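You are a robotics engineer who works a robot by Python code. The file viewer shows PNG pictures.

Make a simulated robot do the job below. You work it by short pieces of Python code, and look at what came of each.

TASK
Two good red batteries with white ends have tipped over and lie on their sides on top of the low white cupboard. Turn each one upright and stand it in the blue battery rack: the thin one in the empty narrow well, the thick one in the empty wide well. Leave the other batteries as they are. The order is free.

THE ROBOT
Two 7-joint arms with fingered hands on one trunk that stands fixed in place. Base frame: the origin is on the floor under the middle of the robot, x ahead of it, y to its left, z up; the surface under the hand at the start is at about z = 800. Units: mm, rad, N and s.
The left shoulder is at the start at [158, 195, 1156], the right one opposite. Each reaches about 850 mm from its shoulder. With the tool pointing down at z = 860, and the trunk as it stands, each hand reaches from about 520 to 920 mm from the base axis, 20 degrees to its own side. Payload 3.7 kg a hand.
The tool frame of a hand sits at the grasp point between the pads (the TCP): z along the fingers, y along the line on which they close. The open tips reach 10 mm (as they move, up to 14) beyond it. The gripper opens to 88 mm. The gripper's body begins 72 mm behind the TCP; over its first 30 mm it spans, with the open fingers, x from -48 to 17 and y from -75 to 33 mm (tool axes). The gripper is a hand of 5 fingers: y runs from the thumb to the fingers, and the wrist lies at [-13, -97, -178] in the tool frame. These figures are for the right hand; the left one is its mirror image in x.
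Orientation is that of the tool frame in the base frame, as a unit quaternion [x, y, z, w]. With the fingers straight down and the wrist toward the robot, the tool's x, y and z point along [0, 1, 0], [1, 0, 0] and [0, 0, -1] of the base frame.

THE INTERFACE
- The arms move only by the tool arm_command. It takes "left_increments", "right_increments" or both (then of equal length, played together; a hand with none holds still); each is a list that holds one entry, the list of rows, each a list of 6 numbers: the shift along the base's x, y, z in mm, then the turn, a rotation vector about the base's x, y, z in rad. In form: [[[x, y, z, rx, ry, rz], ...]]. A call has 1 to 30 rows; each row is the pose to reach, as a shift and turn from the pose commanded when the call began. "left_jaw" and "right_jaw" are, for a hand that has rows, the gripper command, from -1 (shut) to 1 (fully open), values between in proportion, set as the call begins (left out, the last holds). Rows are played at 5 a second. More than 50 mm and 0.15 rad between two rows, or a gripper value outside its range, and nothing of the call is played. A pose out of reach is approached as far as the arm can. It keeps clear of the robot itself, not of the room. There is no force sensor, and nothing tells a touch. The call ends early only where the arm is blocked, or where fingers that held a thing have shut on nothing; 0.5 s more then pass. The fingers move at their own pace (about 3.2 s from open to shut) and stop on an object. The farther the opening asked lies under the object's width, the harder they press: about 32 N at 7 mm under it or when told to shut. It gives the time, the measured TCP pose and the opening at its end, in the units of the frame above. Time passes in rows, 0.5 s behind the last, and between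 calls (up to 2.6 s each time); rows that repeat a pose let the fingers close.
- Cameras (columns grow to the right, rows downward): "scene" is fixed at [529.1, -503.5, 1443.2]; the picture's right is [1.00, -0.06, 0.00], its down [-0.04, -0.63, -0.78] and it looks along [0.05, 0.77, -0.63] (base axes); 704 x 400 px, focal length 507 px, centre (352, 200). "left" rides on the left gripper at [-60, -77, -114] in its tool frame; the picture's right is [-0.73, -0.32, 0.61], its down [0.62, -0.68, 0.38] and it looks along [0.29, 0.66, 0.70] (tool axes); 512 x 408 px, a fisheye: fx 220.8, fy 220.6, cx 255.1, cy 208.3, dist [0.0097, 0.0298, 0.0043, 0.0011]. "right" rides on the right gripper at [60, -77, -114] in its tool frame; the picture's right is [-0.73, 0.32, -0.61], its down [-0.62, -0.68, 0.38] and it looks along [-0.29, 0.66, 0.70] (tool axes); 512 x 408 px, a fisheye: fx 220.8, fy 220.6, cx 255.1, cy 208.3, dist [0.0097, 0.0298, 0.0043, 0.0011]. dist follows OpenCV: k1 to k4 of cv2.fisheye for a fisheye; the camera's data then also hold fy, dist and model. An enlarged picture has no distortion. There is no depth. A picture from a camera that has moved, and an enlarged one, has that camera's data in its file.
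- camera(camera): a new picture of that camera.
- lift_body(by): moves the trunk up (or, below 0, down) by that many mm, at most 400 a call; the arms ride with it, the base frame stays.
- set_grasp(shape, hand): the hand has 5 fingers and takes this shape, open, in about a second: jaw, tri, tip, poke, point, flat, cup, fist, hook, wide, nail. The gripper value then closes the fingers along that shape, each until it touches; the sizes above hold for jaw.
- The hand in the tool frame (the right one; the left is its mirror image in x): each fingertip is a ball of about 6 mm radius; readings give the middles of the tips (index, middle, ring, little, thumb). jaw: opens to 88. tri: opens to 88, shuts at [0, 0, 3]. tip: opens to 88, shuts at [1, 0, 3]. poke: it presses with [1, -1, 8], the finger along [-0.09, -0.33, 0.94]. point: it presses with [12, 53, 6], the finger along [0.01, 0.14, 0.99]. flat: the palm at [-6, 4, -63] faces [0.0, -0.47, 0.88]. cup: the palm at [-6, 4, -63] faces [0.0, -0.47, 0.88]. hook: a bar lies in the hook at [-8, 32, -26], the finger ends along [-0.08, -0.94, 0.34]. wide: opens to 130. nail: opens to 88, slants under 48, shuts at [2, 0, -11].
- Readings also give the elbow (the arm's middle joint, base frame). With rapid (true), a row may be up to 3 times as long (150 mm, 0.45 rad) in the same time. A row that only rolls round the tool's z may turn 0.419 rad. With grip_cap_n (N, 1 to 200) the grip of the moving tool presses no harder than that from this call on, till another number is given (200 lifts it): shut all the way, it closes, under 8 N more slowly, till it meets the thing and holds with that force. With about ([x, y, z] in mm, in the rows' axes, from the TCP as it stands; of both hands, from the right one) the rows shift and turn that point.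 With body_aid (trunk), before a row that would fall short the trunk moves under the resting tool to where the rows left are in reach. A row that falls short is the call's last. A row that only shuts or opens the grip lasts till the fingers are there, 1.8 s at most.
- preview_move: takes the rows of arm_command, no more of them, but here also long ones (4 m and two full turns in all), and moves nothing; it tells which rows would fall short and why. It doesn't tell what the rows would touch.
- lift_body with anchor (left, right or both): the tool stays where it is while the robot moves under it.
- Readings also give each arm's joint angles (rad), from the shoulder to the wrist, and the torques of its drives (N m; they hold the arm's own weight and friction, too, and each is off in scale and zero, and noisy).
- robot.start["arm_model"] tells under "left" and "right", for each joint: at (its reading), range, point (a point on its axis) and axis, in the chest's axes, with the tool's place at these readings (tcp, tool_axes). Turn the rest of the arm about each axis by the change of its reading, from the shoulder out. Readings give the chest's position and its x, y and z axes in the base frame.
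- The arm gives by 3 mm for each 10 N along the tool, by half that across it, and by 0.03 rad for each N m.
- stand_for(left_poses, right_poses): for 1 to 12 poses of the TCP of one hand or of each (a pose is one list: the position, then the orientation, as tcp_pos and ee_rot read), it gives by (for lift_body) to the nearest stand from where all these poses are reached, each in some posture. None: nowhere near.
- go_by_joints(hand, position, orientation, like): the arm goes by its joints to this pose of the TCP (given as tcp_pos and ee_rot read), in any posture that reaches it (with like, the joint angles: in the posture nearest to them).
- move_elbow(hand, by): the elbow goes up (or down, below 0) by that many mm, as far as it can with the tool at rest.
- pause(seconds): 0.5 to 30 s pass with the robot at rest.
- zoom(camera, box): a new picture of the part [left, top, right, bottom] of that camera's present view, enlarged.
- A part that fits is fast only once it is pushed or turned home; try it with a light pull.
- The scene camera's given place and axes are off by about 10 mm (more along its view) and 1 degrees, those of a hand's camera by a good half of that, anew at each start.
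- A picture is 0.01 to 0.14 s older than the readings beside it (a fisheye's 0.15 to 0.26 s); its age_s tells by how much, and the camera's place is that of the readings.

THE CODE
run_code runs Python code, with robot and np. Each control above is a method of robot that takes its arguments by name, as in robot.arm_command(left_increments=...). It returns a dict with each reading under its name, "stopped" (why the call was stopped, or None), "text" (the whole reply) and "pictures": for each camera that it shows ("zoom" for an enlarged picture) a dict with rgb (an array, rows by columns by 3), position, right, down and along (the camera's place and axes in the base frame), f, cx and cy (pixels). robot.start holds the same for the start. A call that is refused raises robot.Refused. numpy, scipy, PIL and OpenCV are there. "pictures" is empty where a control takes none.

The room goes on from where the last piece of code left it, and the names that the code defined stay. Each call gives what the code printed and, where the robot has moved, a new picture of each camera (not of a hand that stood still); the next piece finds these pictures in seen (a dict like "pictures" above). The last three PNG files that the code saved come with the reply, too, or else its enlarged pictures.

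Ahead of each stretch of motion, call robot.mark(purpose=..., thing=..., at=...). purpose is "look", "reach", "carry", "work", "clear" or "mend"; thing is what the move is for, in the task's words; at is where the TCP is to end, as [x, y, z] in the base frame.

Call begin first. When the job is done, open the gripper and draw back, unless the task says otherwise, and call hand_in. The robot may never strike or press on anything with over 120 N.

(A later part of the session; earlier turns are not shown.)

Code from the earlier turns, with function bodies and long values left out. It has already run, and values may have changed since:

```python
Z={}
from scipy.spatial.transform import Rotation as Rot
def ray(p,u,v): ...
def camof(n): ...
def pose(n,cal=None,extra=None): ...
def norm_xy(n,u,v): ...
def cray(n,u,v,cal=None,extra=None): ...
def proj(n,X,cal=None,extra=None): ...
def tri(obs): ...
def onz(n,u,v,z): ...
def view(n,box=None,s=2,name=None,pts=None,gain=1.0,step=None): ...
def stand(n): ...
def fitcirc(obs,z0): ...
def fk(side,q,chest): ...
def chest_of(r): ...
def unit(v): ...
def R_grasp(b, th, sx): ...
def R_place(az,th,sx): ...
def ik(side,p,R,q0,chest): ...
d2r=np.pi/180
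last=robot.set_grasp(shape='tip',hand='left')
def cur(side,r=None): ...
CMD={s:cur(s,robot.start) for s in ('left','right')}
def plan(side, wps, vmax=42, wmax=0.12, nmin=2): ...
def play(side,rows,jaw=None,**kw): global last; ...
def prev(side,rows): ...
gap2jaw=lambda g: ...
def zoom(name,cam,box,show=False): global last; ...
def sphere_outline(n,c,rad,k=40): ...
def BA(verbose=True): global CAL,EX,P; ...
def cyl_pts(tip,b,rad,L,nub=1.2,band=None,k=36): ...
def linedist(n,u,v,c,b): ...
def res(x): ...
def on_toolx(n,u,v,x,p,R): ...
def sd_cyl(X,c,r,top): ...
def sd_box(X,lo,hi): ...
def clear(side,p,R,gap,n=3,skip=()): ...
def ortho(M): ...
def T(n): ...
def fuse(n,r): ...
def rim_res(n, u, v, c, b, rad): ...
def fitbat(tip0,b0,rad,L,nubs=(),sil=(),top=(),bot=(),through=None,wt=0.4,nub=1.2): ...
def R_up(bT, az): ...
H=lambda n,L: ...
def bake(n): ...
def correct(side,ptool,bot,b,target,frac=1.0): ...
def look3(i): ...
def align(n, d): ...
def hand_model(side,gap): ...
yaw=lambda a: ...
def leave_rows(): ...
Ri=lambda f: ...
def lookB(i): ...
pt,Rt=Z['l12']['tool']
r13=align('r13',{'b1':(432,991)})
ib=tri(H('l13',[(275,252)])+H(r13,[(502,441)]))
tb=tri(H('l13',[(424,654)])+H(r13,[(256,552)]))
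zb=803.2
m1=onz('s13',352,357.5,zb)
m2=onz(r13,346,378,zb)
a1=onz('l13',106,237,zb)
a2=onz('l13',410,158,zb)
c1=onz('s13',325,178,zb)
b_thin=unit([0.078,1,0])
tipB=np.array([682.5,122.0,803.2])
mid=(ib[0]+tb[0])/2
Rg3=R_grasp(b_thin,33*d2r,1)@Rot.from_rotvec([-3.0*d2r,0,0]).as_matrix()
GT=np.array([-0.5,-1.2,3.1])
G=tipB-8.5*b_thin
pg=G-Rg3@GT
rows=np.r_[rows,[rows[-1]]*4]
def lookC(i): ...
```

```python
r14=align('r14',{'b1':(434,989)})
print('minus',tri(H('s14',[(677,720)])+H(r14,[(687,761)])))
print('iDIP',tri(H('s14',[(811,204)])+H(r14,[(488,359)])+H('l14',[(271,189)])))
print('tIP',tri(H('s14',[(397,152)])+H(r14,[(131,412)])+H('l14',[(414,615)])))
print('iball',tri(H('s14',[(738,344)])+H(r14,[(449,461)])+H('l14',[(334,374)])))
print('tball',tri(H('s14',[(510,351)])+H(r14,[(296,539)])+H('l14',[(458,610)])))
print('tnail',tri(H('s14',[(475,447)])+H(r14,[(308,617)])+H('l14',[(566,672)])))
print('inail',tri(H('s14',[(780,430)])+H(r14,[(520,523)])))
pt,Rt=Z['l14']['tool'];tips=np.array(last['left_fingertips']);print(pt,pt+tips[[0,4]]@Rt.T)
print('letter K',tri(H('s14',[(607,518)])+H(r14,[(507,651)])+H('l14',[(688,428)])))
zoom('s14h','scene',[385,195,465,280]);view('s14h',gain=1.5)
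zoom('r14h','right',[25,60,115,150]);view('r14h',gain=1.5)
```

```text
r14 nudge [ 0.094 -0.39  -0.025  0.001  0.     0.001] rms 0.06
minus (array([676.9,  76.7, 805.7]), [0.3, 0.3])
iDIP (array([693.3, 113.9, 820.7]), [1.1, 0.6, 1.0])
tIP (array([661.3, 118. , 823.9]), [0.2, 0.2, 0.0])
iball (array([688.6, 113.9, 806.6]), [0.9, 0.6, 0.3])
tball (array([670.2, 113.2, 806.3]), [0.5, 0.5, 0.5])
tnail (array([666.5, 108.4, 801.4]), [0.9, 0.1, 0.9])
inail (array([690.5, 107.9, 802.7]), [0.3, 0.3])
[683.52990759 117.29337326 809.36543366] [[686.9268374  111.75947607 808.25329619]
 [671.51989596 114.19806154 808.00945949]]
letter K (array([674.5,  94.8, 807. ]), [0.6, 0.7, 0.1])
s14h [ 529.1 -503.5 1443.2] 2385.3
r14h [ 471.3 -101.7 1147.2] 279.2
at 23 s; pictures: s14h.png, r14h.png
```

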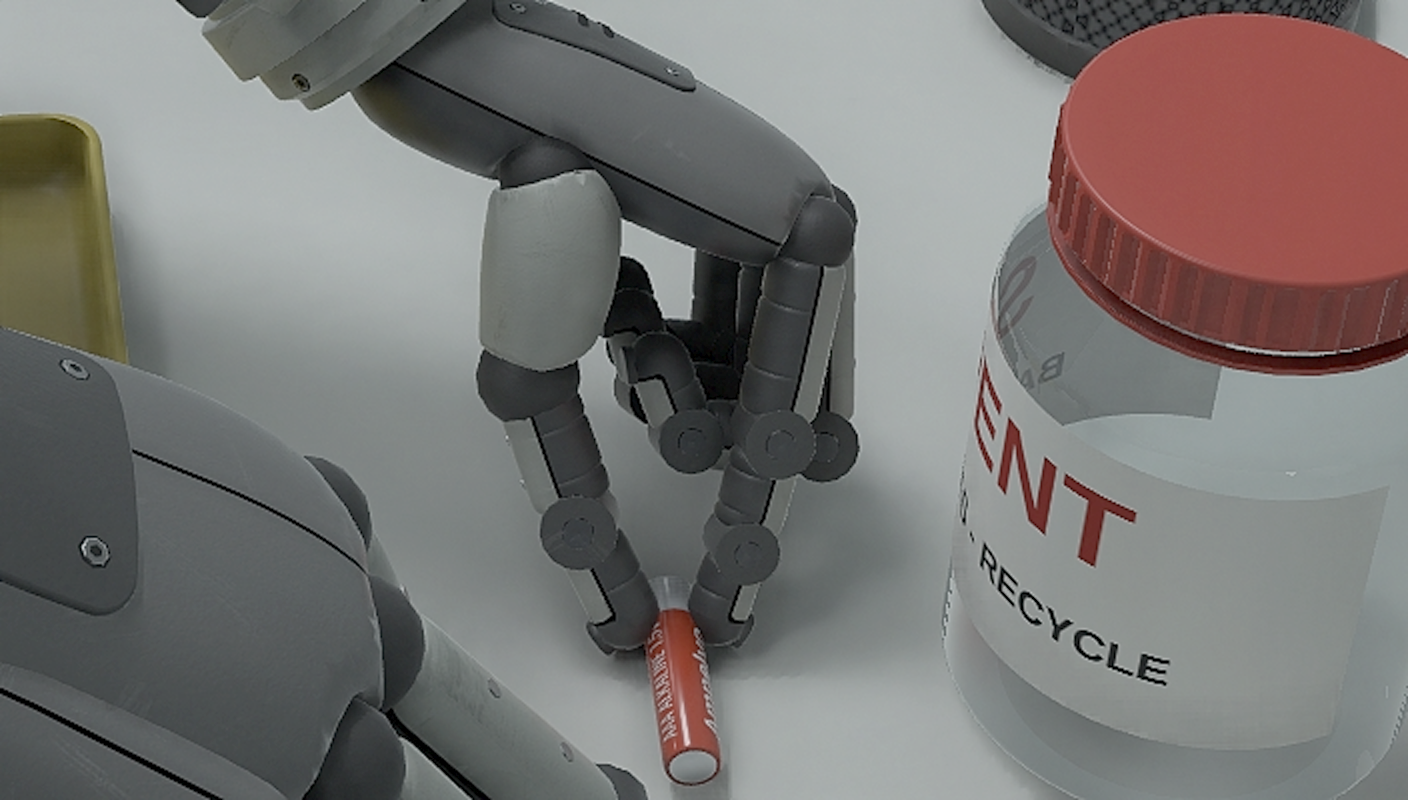

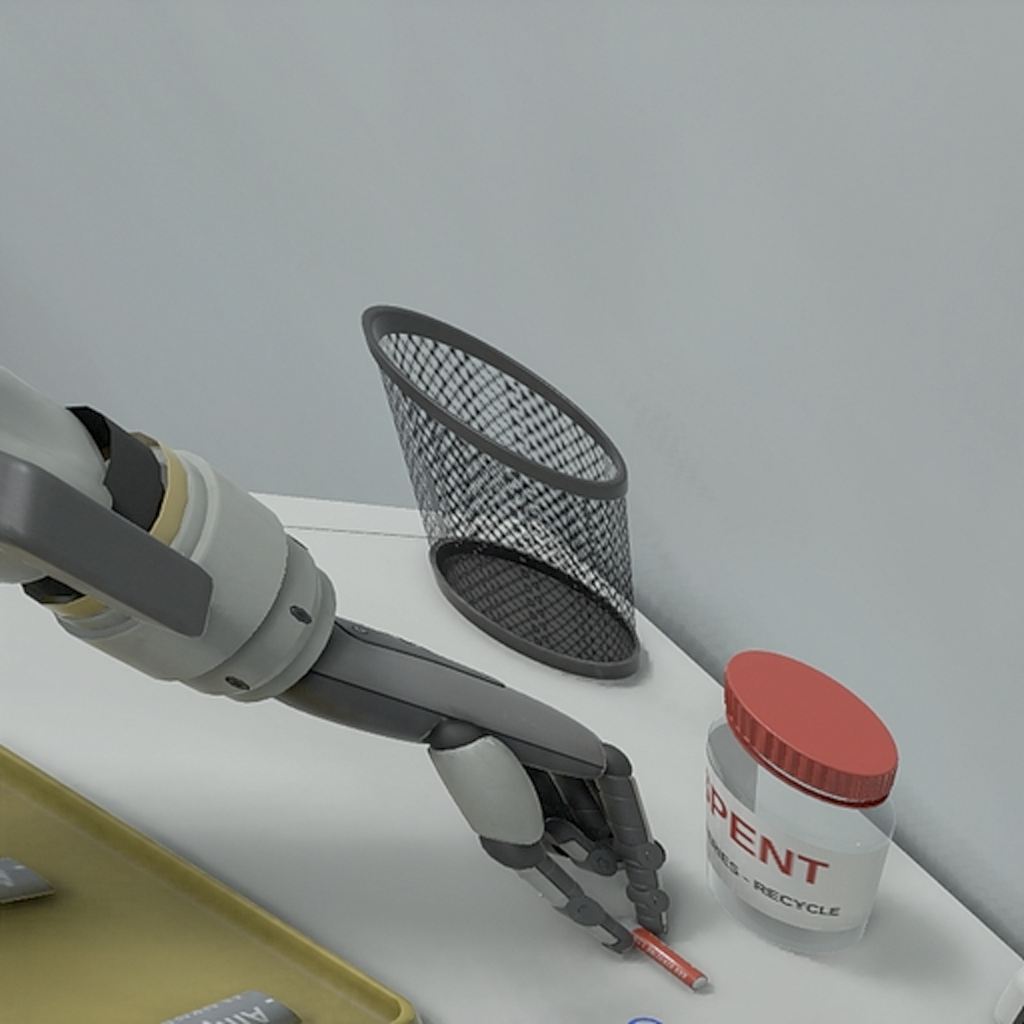

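```python
robot.mark(purpose='carry',thing='thin red battery',at=[582,-85,841])
play('left',[[0,0,z,0,0,0] for z in (3,6,10,15)])
lookC(15)
```

```text
rows 4 t 24.7 stopped stopped in row 4 (left hand): the held thing left the tool; the commanded pose is now the measured one tcp [684.  116.4 823.6] err [1.  0.8 1.1] [-0.0005  0.0017  0.0013] gap 0.1
 tips [[-4.6, -0.1, 4.0], [6.9, -1.8, -48.6], [21.0, -4.3, -54.6], [31.0, -4.8, -57.4], [-1.0, -7.3, 1.0]] 
 q [0.794, 0.483, -0.405, 1.686, 0.813, -1.021, 0.546] tq [11.82, 3.91, 4.46, 5.98, 0.18, 0.45, -0.11] elbow [303.3, 340.3, 895.1] chest [139.9, 0.1, 1163.2]
l15 [602.1 133.5 947.9] 1140.8
s15 [ 529.1 -503.5 1443.2] 5792.9
r15 [ 471.5 -101.6 1147.3] 1368.3
at 25 s; pictures: scene, left, l15.png, s15.png, r15.png
```

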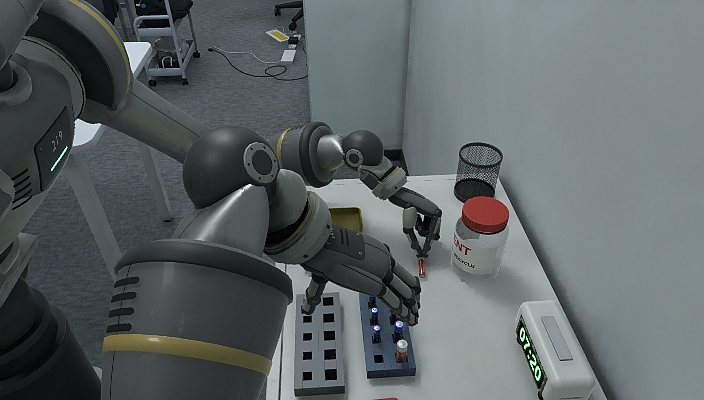

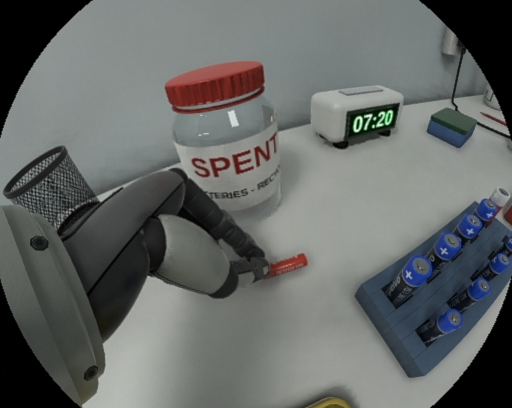

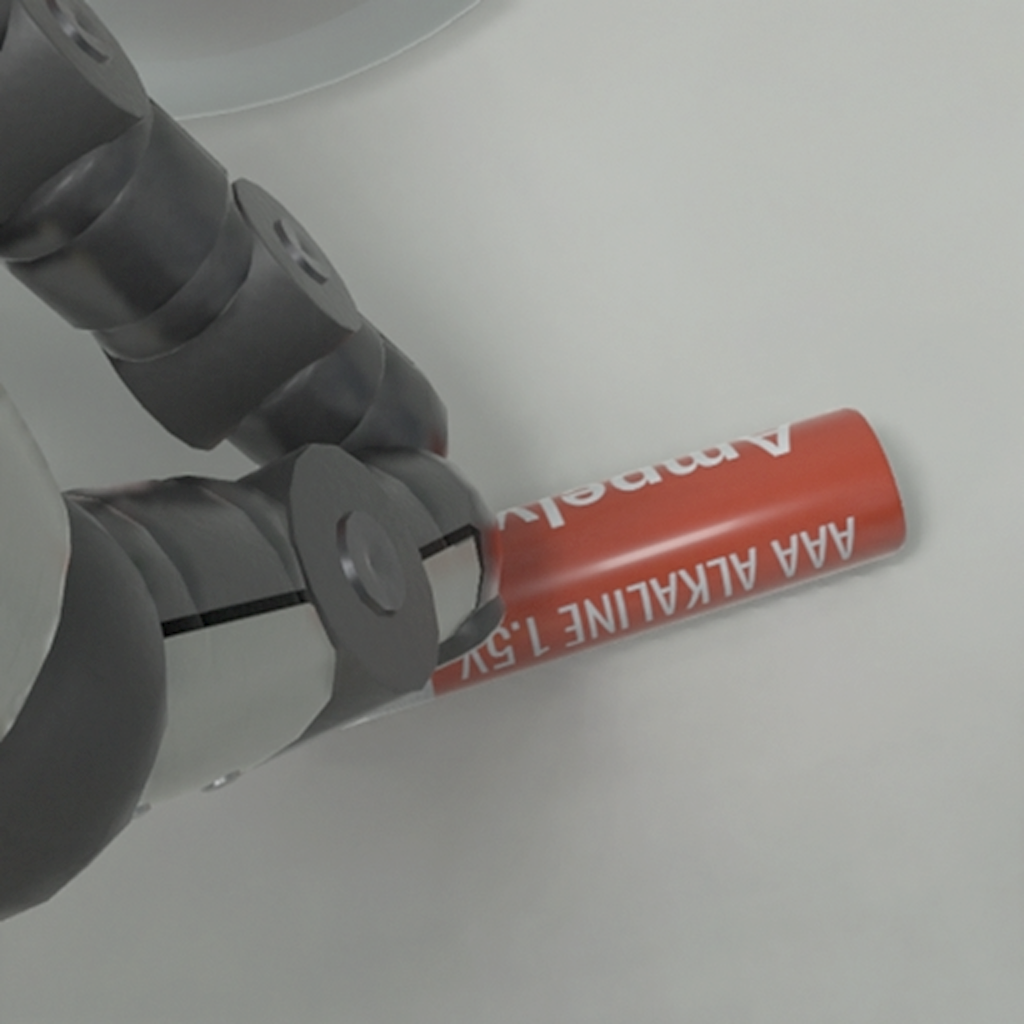

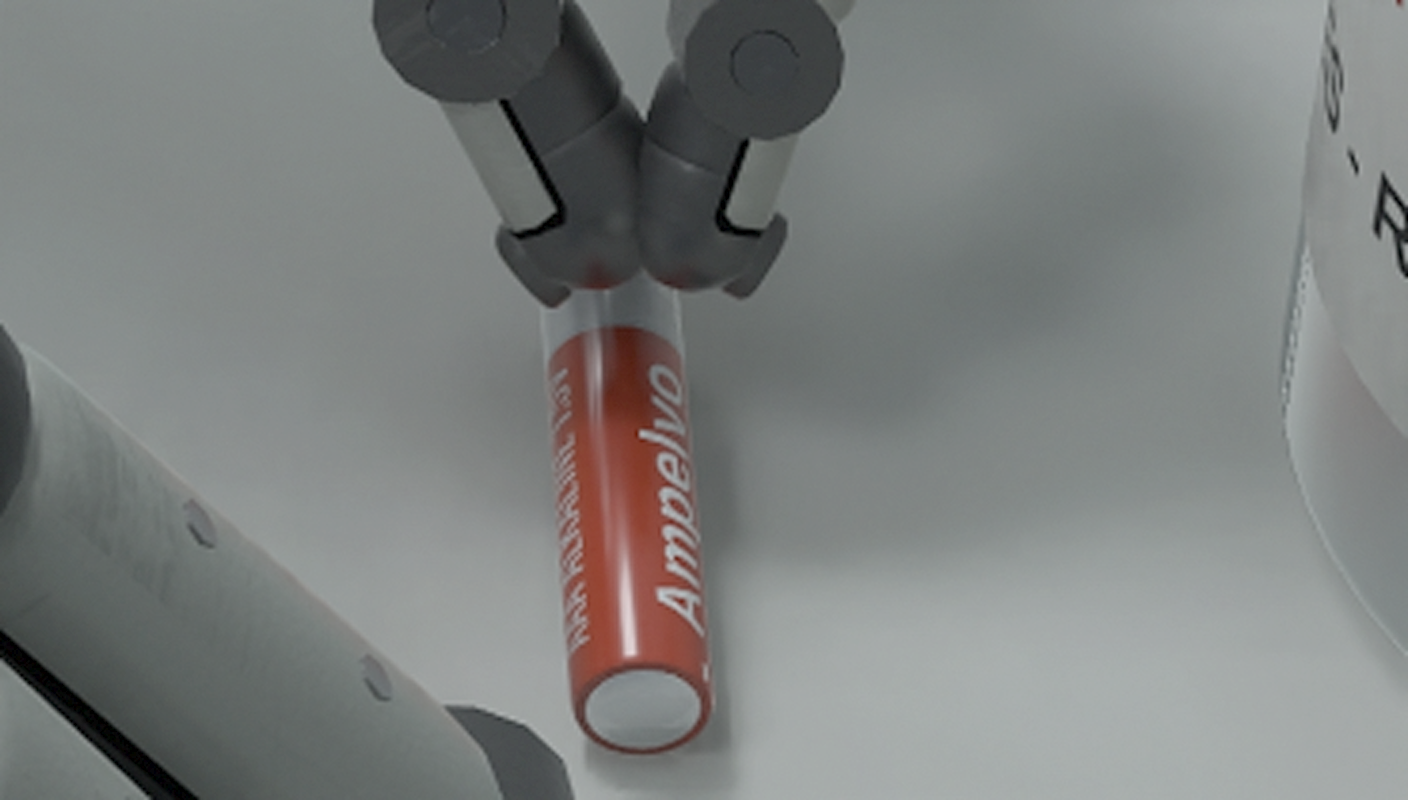

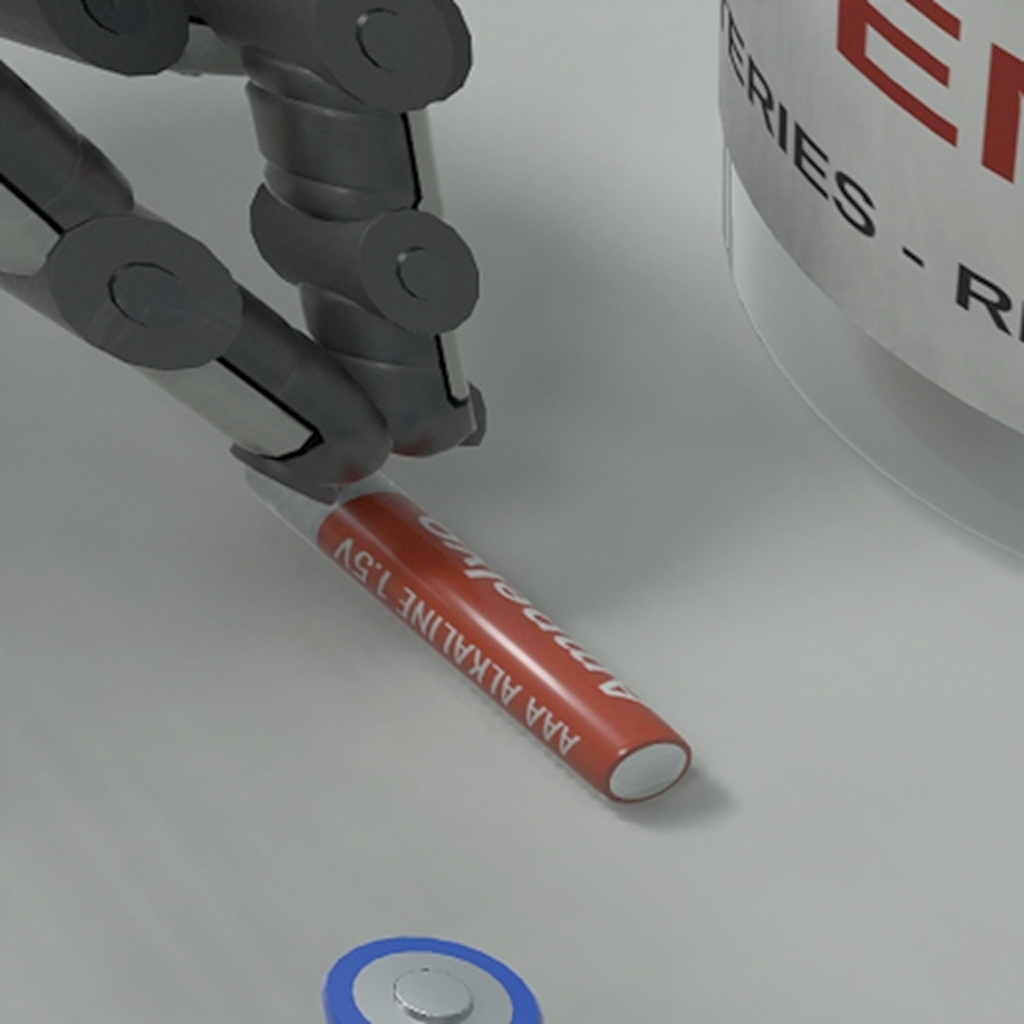

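```python
CMD['left']=Z['l15']['tool'];pt,Rt=CMD['left']
r15=align('r15',{'b1':(433,994)})
m1=onz('s15',321,354,zb);m2=onz(r15,324,385,zb);print(m1,m2)
tB,bB=fitbat(np.array([679,122,803.2]),unit([.05,1,0]),5.05,44.3,sil=H('s15',[(547,370),(571,695),(684,360),(713,690)])+H(r15,[(408,497),(686,745),(319,543),(610,797)])+H('l15',[(497,503),(848,408),(436,696),(900,549)]),bot=H('s15',[(642,755),(640,664)])+H('l15',[(893,473)])+H(r15,[(665,792)]),through=(m1+m2)/2)
print(tB,bB)
c1=onz('s15',307.5,182,zb);c2=onz('l15',240,296,zb);c3=onz('l15',436,239,zb);print(unit(c1-m1),unit(c2-c3),c2,c3)
p11,R11=Z['l11']['tool']
for x in (24,27,30):print('lPIP',on_toolx('r11',73,119,x,p11,R11))
for x in (13,15,17):print('rPIP',on_toolx('r11',148,152,x,p11,R11))
X,e=tri(H('s11',[(715,95)])+H('r11',[(439,354)])+H('l11',[(90,181)]));print('mPIP',R11.T@(X-p11),e)
for n,k in (('l14',[(688.6,113.9,806.6),(670.2,113.2,806.3),(666.5,108.4,801.4)]),):
    pp,RR=Z[n]['tool'];print((np.array(k)-pp)@RR)
```

```text
r15 nudge [ 0.087 -0.459 -0.052  0.001  0.     0.001] rms 0.07
[674.9  79.9 803.2] [675.3  79.6 803.2]
fit res [ 0.12  0.    0.13  0.28 -0.35 -0.48 -0.07 -0.11  0.69 -0.03  0.25  0.04 -0.05  0.08 -0.41 -0.33 -0.67  0.08 -0.21]
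[679.60570208 122.17832927 805.08309667] [0.11784271 0.9930213  0.00466913]
[0.11634729 0.99320859 0.        ] [0.13373586 0.99101701 0.        ] [679.4 108.9 803.2] [675.5  80.  803.2]
lPIP [ 24.    7.7 -42.4]
lPIP [ 27.    9.4 -41.5]
lPIP [ 30.   11.1 -40.5]
rPIP [ 13.   15.2 -33.8]
rPIP [ 15.   16.4 -33.1]
rPIP [ 17.   17.6 -32.4]
mPIP [  2.85785836  26.05855275 -25.49079181] [0.7, 1.3, 0.7]
[[ -1.00364258   5.09773052   4.22779938]
 [ -2.58248023 -13.24507194   4.66239101]
 [ -4.14646256 -16.92683635  11.35108073]]
at 25 s; pictures: none, as the robot has not moved
```

```python
b_thin=unit([0.118,0.993,0]);tipB=np.array([680.0,122.8,803.8])
Rg4=R_grasp(b_thin,39*d2r,1)@Rot.from_rotvec([-2.0*d2r,0,0]).as_matrix()
GT=np.array([-1.0,-1.3,3.1])
G=tipB-9*b_thin;G[2]=803.0
pg=G-Rg4@GT
pc,Rc=CMD['left'];D=pg-pc;rv=Rot.from_matrix(Rg4@Rc.T).as_rotvec();print(D,rv)
rows=[np.r_[D[:2]*a,D[2]*z,rv*a] for a,z in [(.2,.02),(.5,.08),(.8,.2),(1,.42),(1,.68),(1,.88),(1,1)]]
robot.mark(purpose='mend',thing='thin red battery',at=pg.round(1).tolist())
play('left',rows,jaw=gap2jaw(22))
lookC(16)
```

```text
[ -3.36585208  -0.54320655 -18.44979792] [-0.10190304  0.02270019 -0.05276369]
rows 7 t 26.6 stopped None tcp [681.5 117.7 810. ] err [1.1 1.2 5.2] [-0.0026 -0.0041 -0.0007] gap 21.8
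 tips [[-0.8, 17.8, 4.2], [7.8, -3.6, -40.6], [20.8, -5.6, -47.7], [30.0, -6.7, -52.0], [-1.3, -17.8, 1.6]] 
 q [0.777, 0.485, -0.382, 1.595, 1.005, -0.955, 0.4] tq [8.87, 3.98, 2.52, 4.35, -0.33, -0.23, -0.27] elbow [303.9, 337.6, 893.0] chest [138.9, -0.1, 1163.7]
l16 [601.9 151.3 932.6] 1140.8
s16 [ 529.1 -503.5 1443.2] 5792.9
r16 [ 471.  -101.6 1147. ] 1368.3
at 27 s; pictures: scene, left, l16.png, s16.png, r16.png
```

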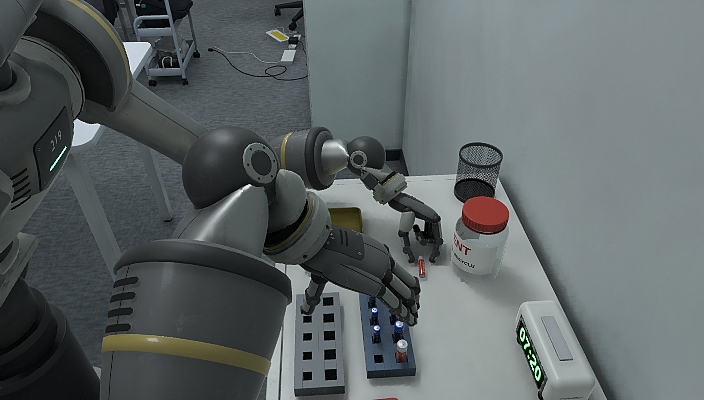

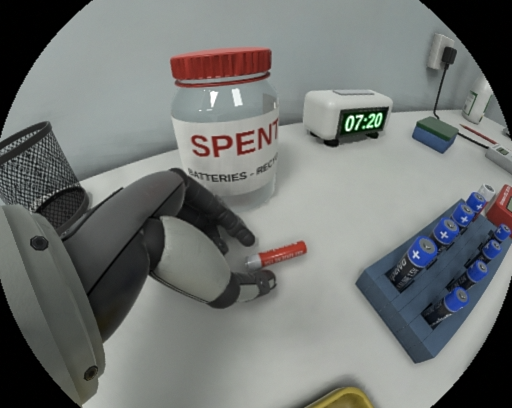

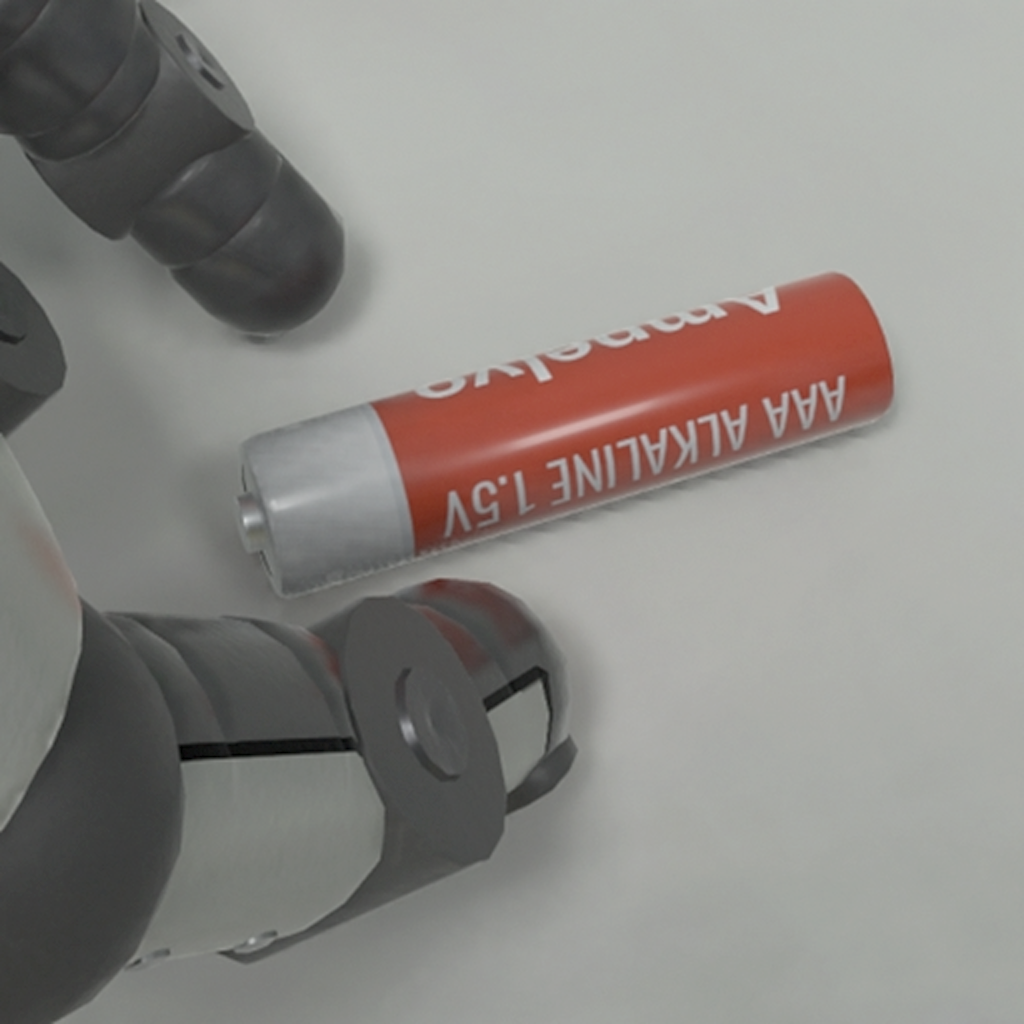

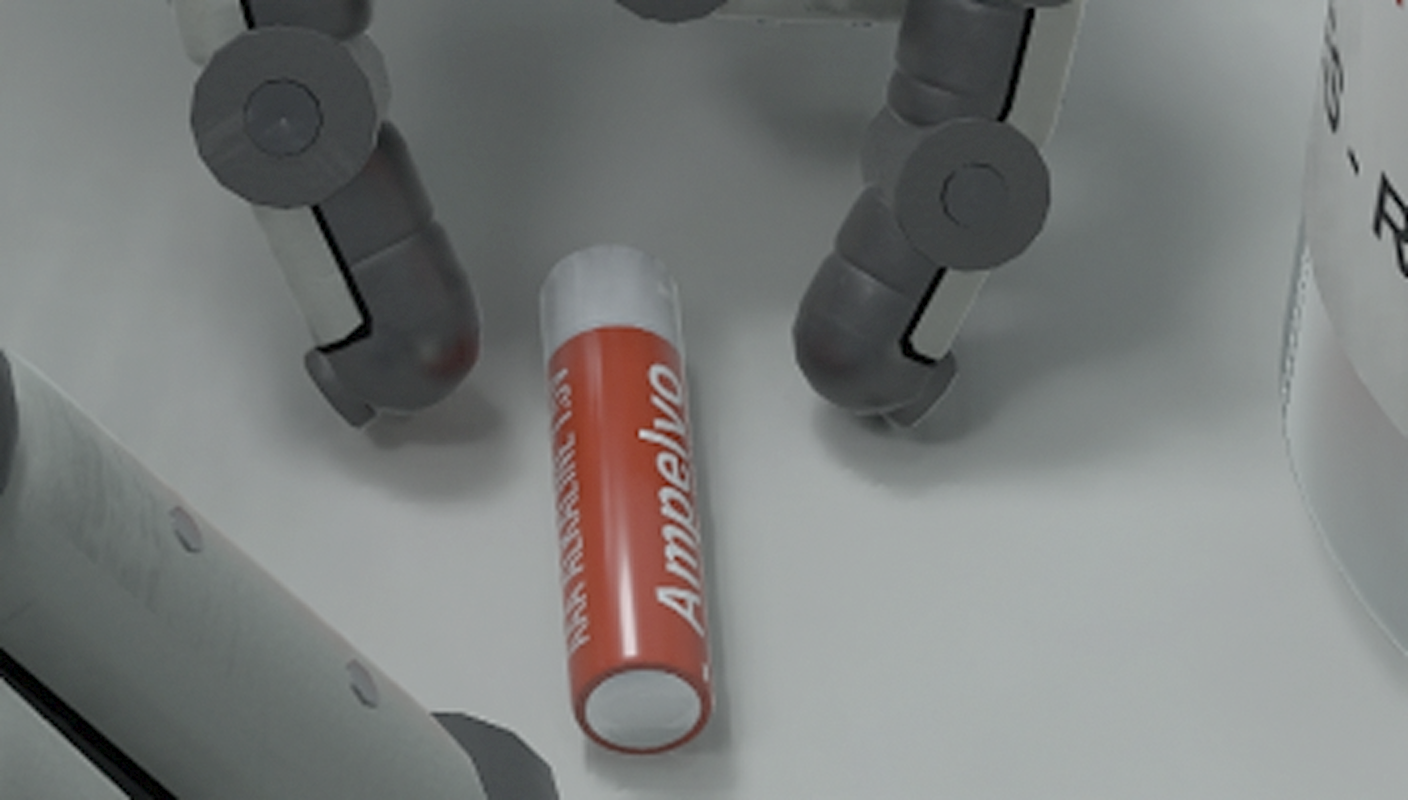

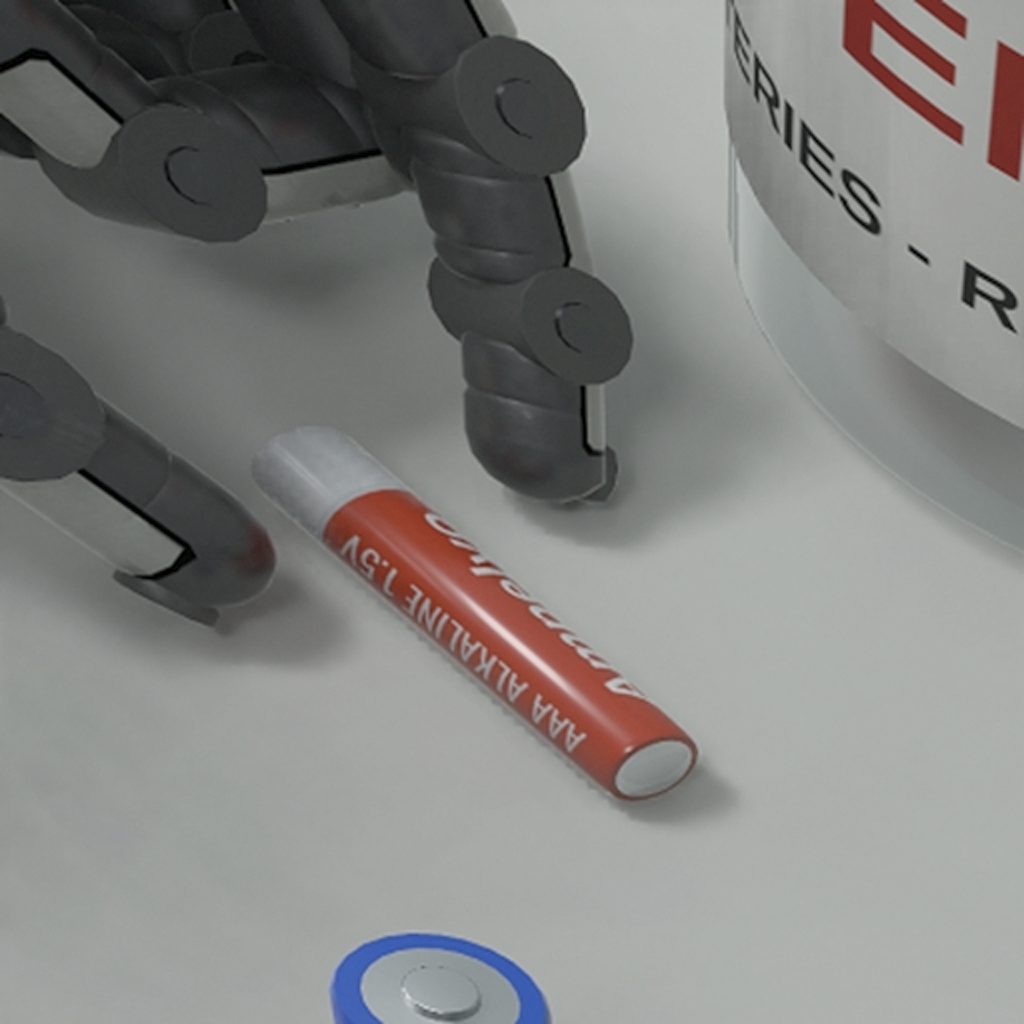

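```python
play('left',[[0,0,3,0,0,0]]*6,jaw=-1,grip_cap_n=4)
lookC(17)
```

```text
rows 6 t 28.2 stopped None tcp [680.8 116.6 809.2] err [0.4 0.1 1.4] [-0.0012 -0.0029 -0.0012] gap 2.9
 tips [[-1.2, 6.5, 3.7], [7.5, -2.9, -44.6], [21.3, -5.8, -49.7], [30.5, -7.9, -54.9], [-1.9, -12.8, 2.6]] 
 q [0.775, 0.483, -0.382, 1.602, 0.998, -0.956, 0.407] tq [9.9, 4.41, 3.84, 4.99, 0.01, 0.13, -0.2] elbow [303.9, 337.6, 893.0] chest [139.2, -0.3, 1163.3]
l17 [601.3 149.9 932.4] 1140.8
s17 [ 529.1 -503.5 1443.2] 5792.9
r17 [ 471.2 -101.6 1147.4] 1368.3
at 28 s; pictures: scene, left, l17.png, s17.png, r17.png
```

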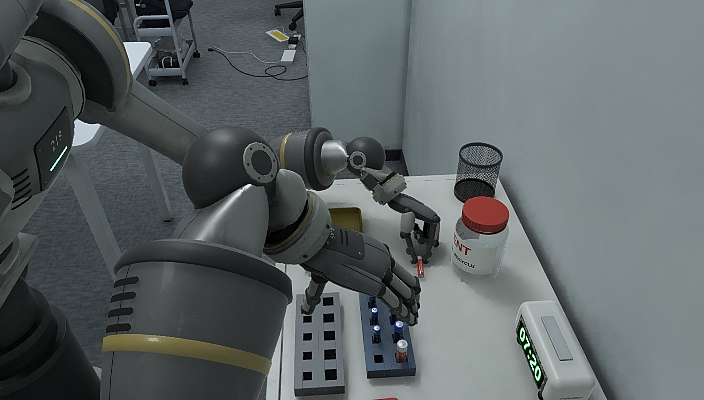

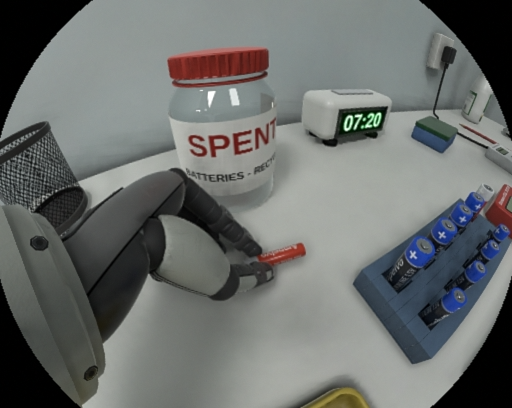

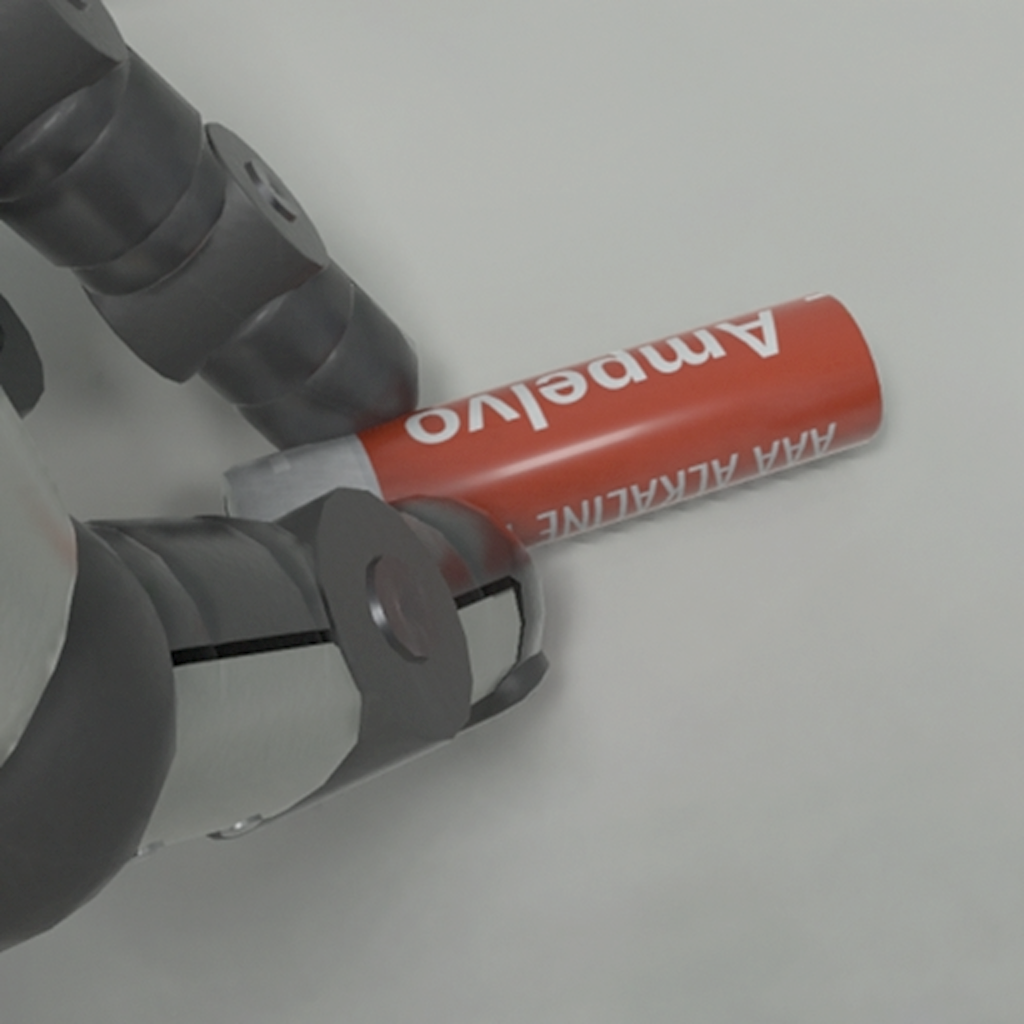

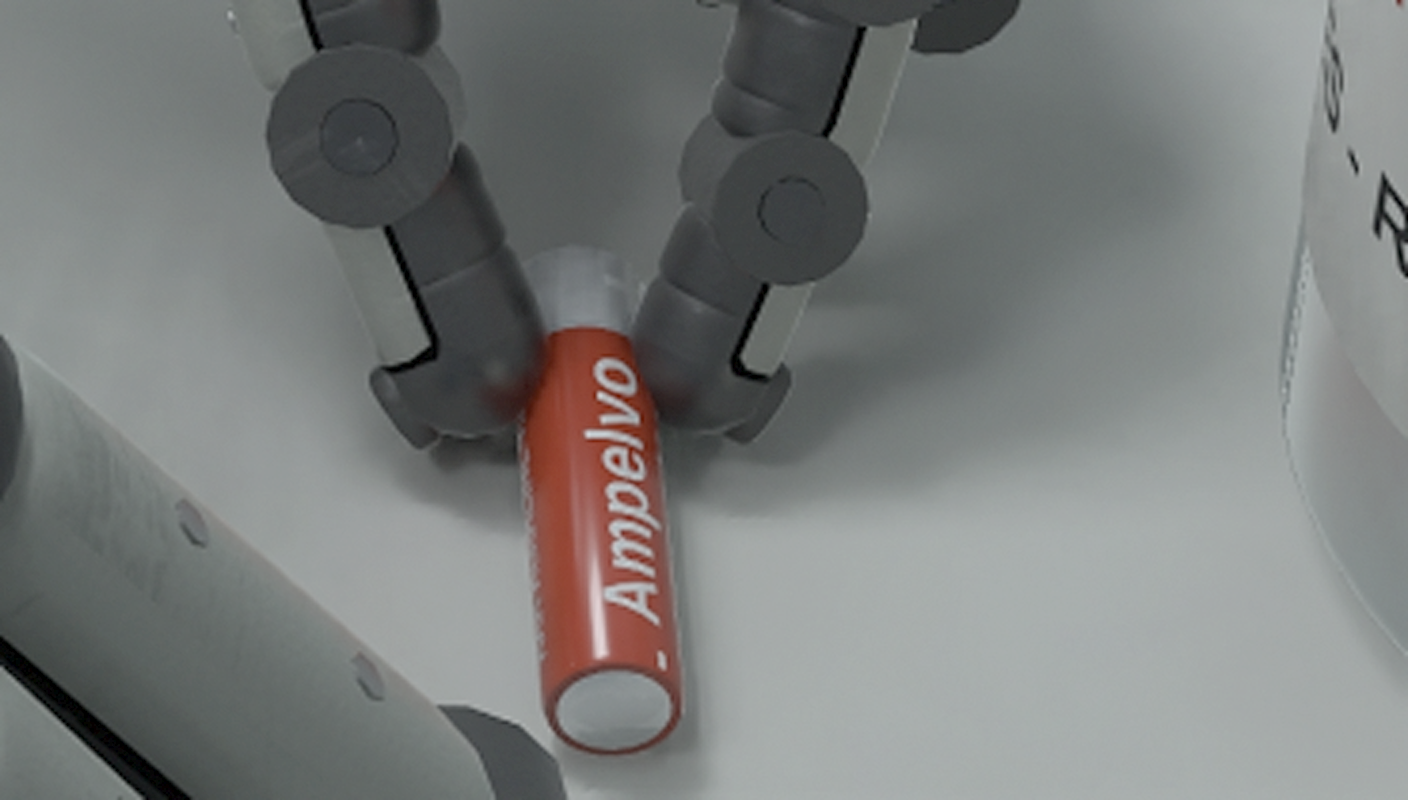

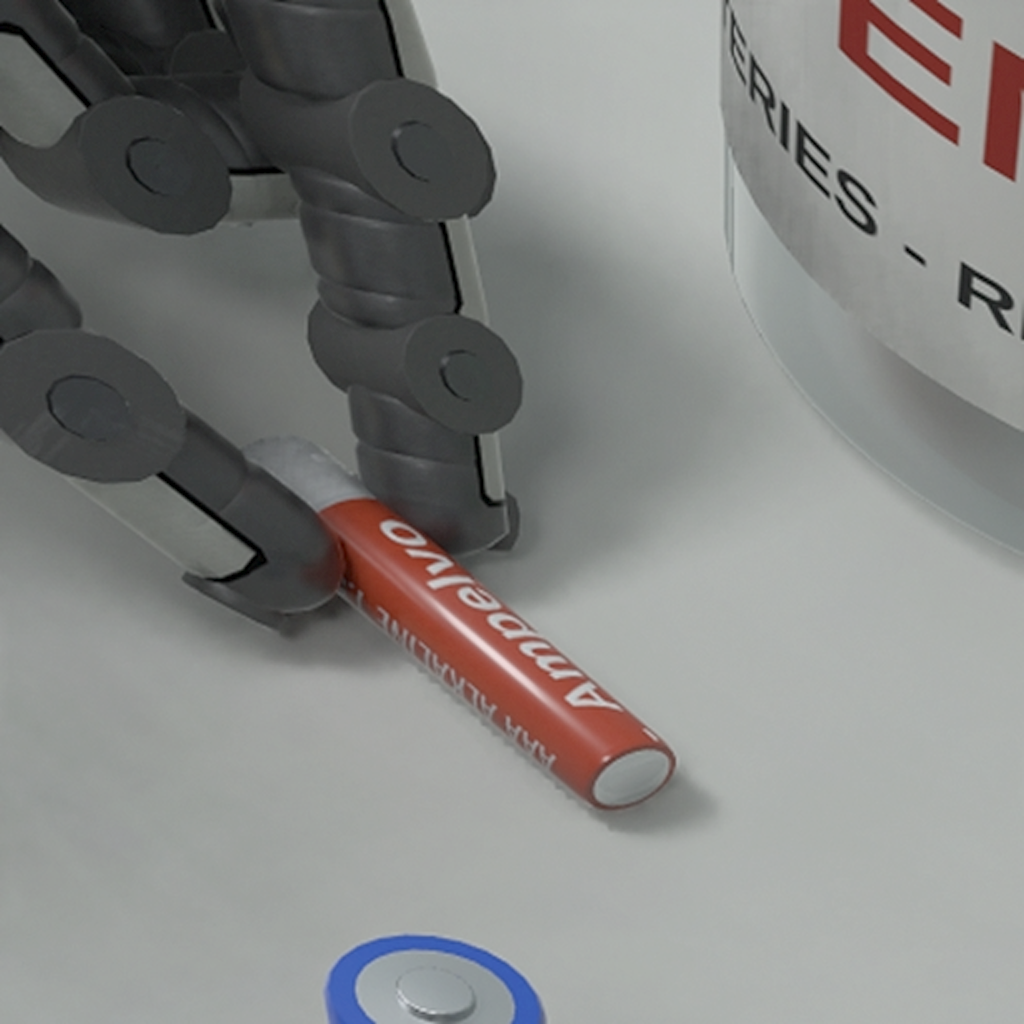

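```python
robot.mark(purpose='carry',thing='thin red battery',at=[582,-85,841])
play('left',[[0,0,z,0,0,0] for z in (3,6,11,17)])
lookC(18)
```

```text
rows 4 t 29.5 stopped None tcp [680.3 116.1 825.3] err [-0.1 -0.4  0.5] [-0.0026 -0.0041 -0.0007] gap 1.6
 tips [[-2.3, 3.4, 3.4], [7.6, -2.6, -42.3], [20.9, -6.2, -48.8], [30.0, -7.3, -53.8], [-1.3, -10.0, 1.8]] 
 q [0.791, 0.492, -0.379, 1.635, 0.99, -0.99, 0.443] tq [12.24, 3.38, 4.47, 5.92, 0.26, 0.41, -0.11] elbow [304.2, 344.8, 893.6] chest [139.6, -0.3, 1163.2]
l18 [603.6 147.5 948.3] 1140.8
s18 [ 529.1 -503.5 1443.2] 5792.9
r18 [ 471.6 -101.6 1147.2] 1368.3
at 29 s; pictures: scene, left, l18.png, s18.png, r18.png
```

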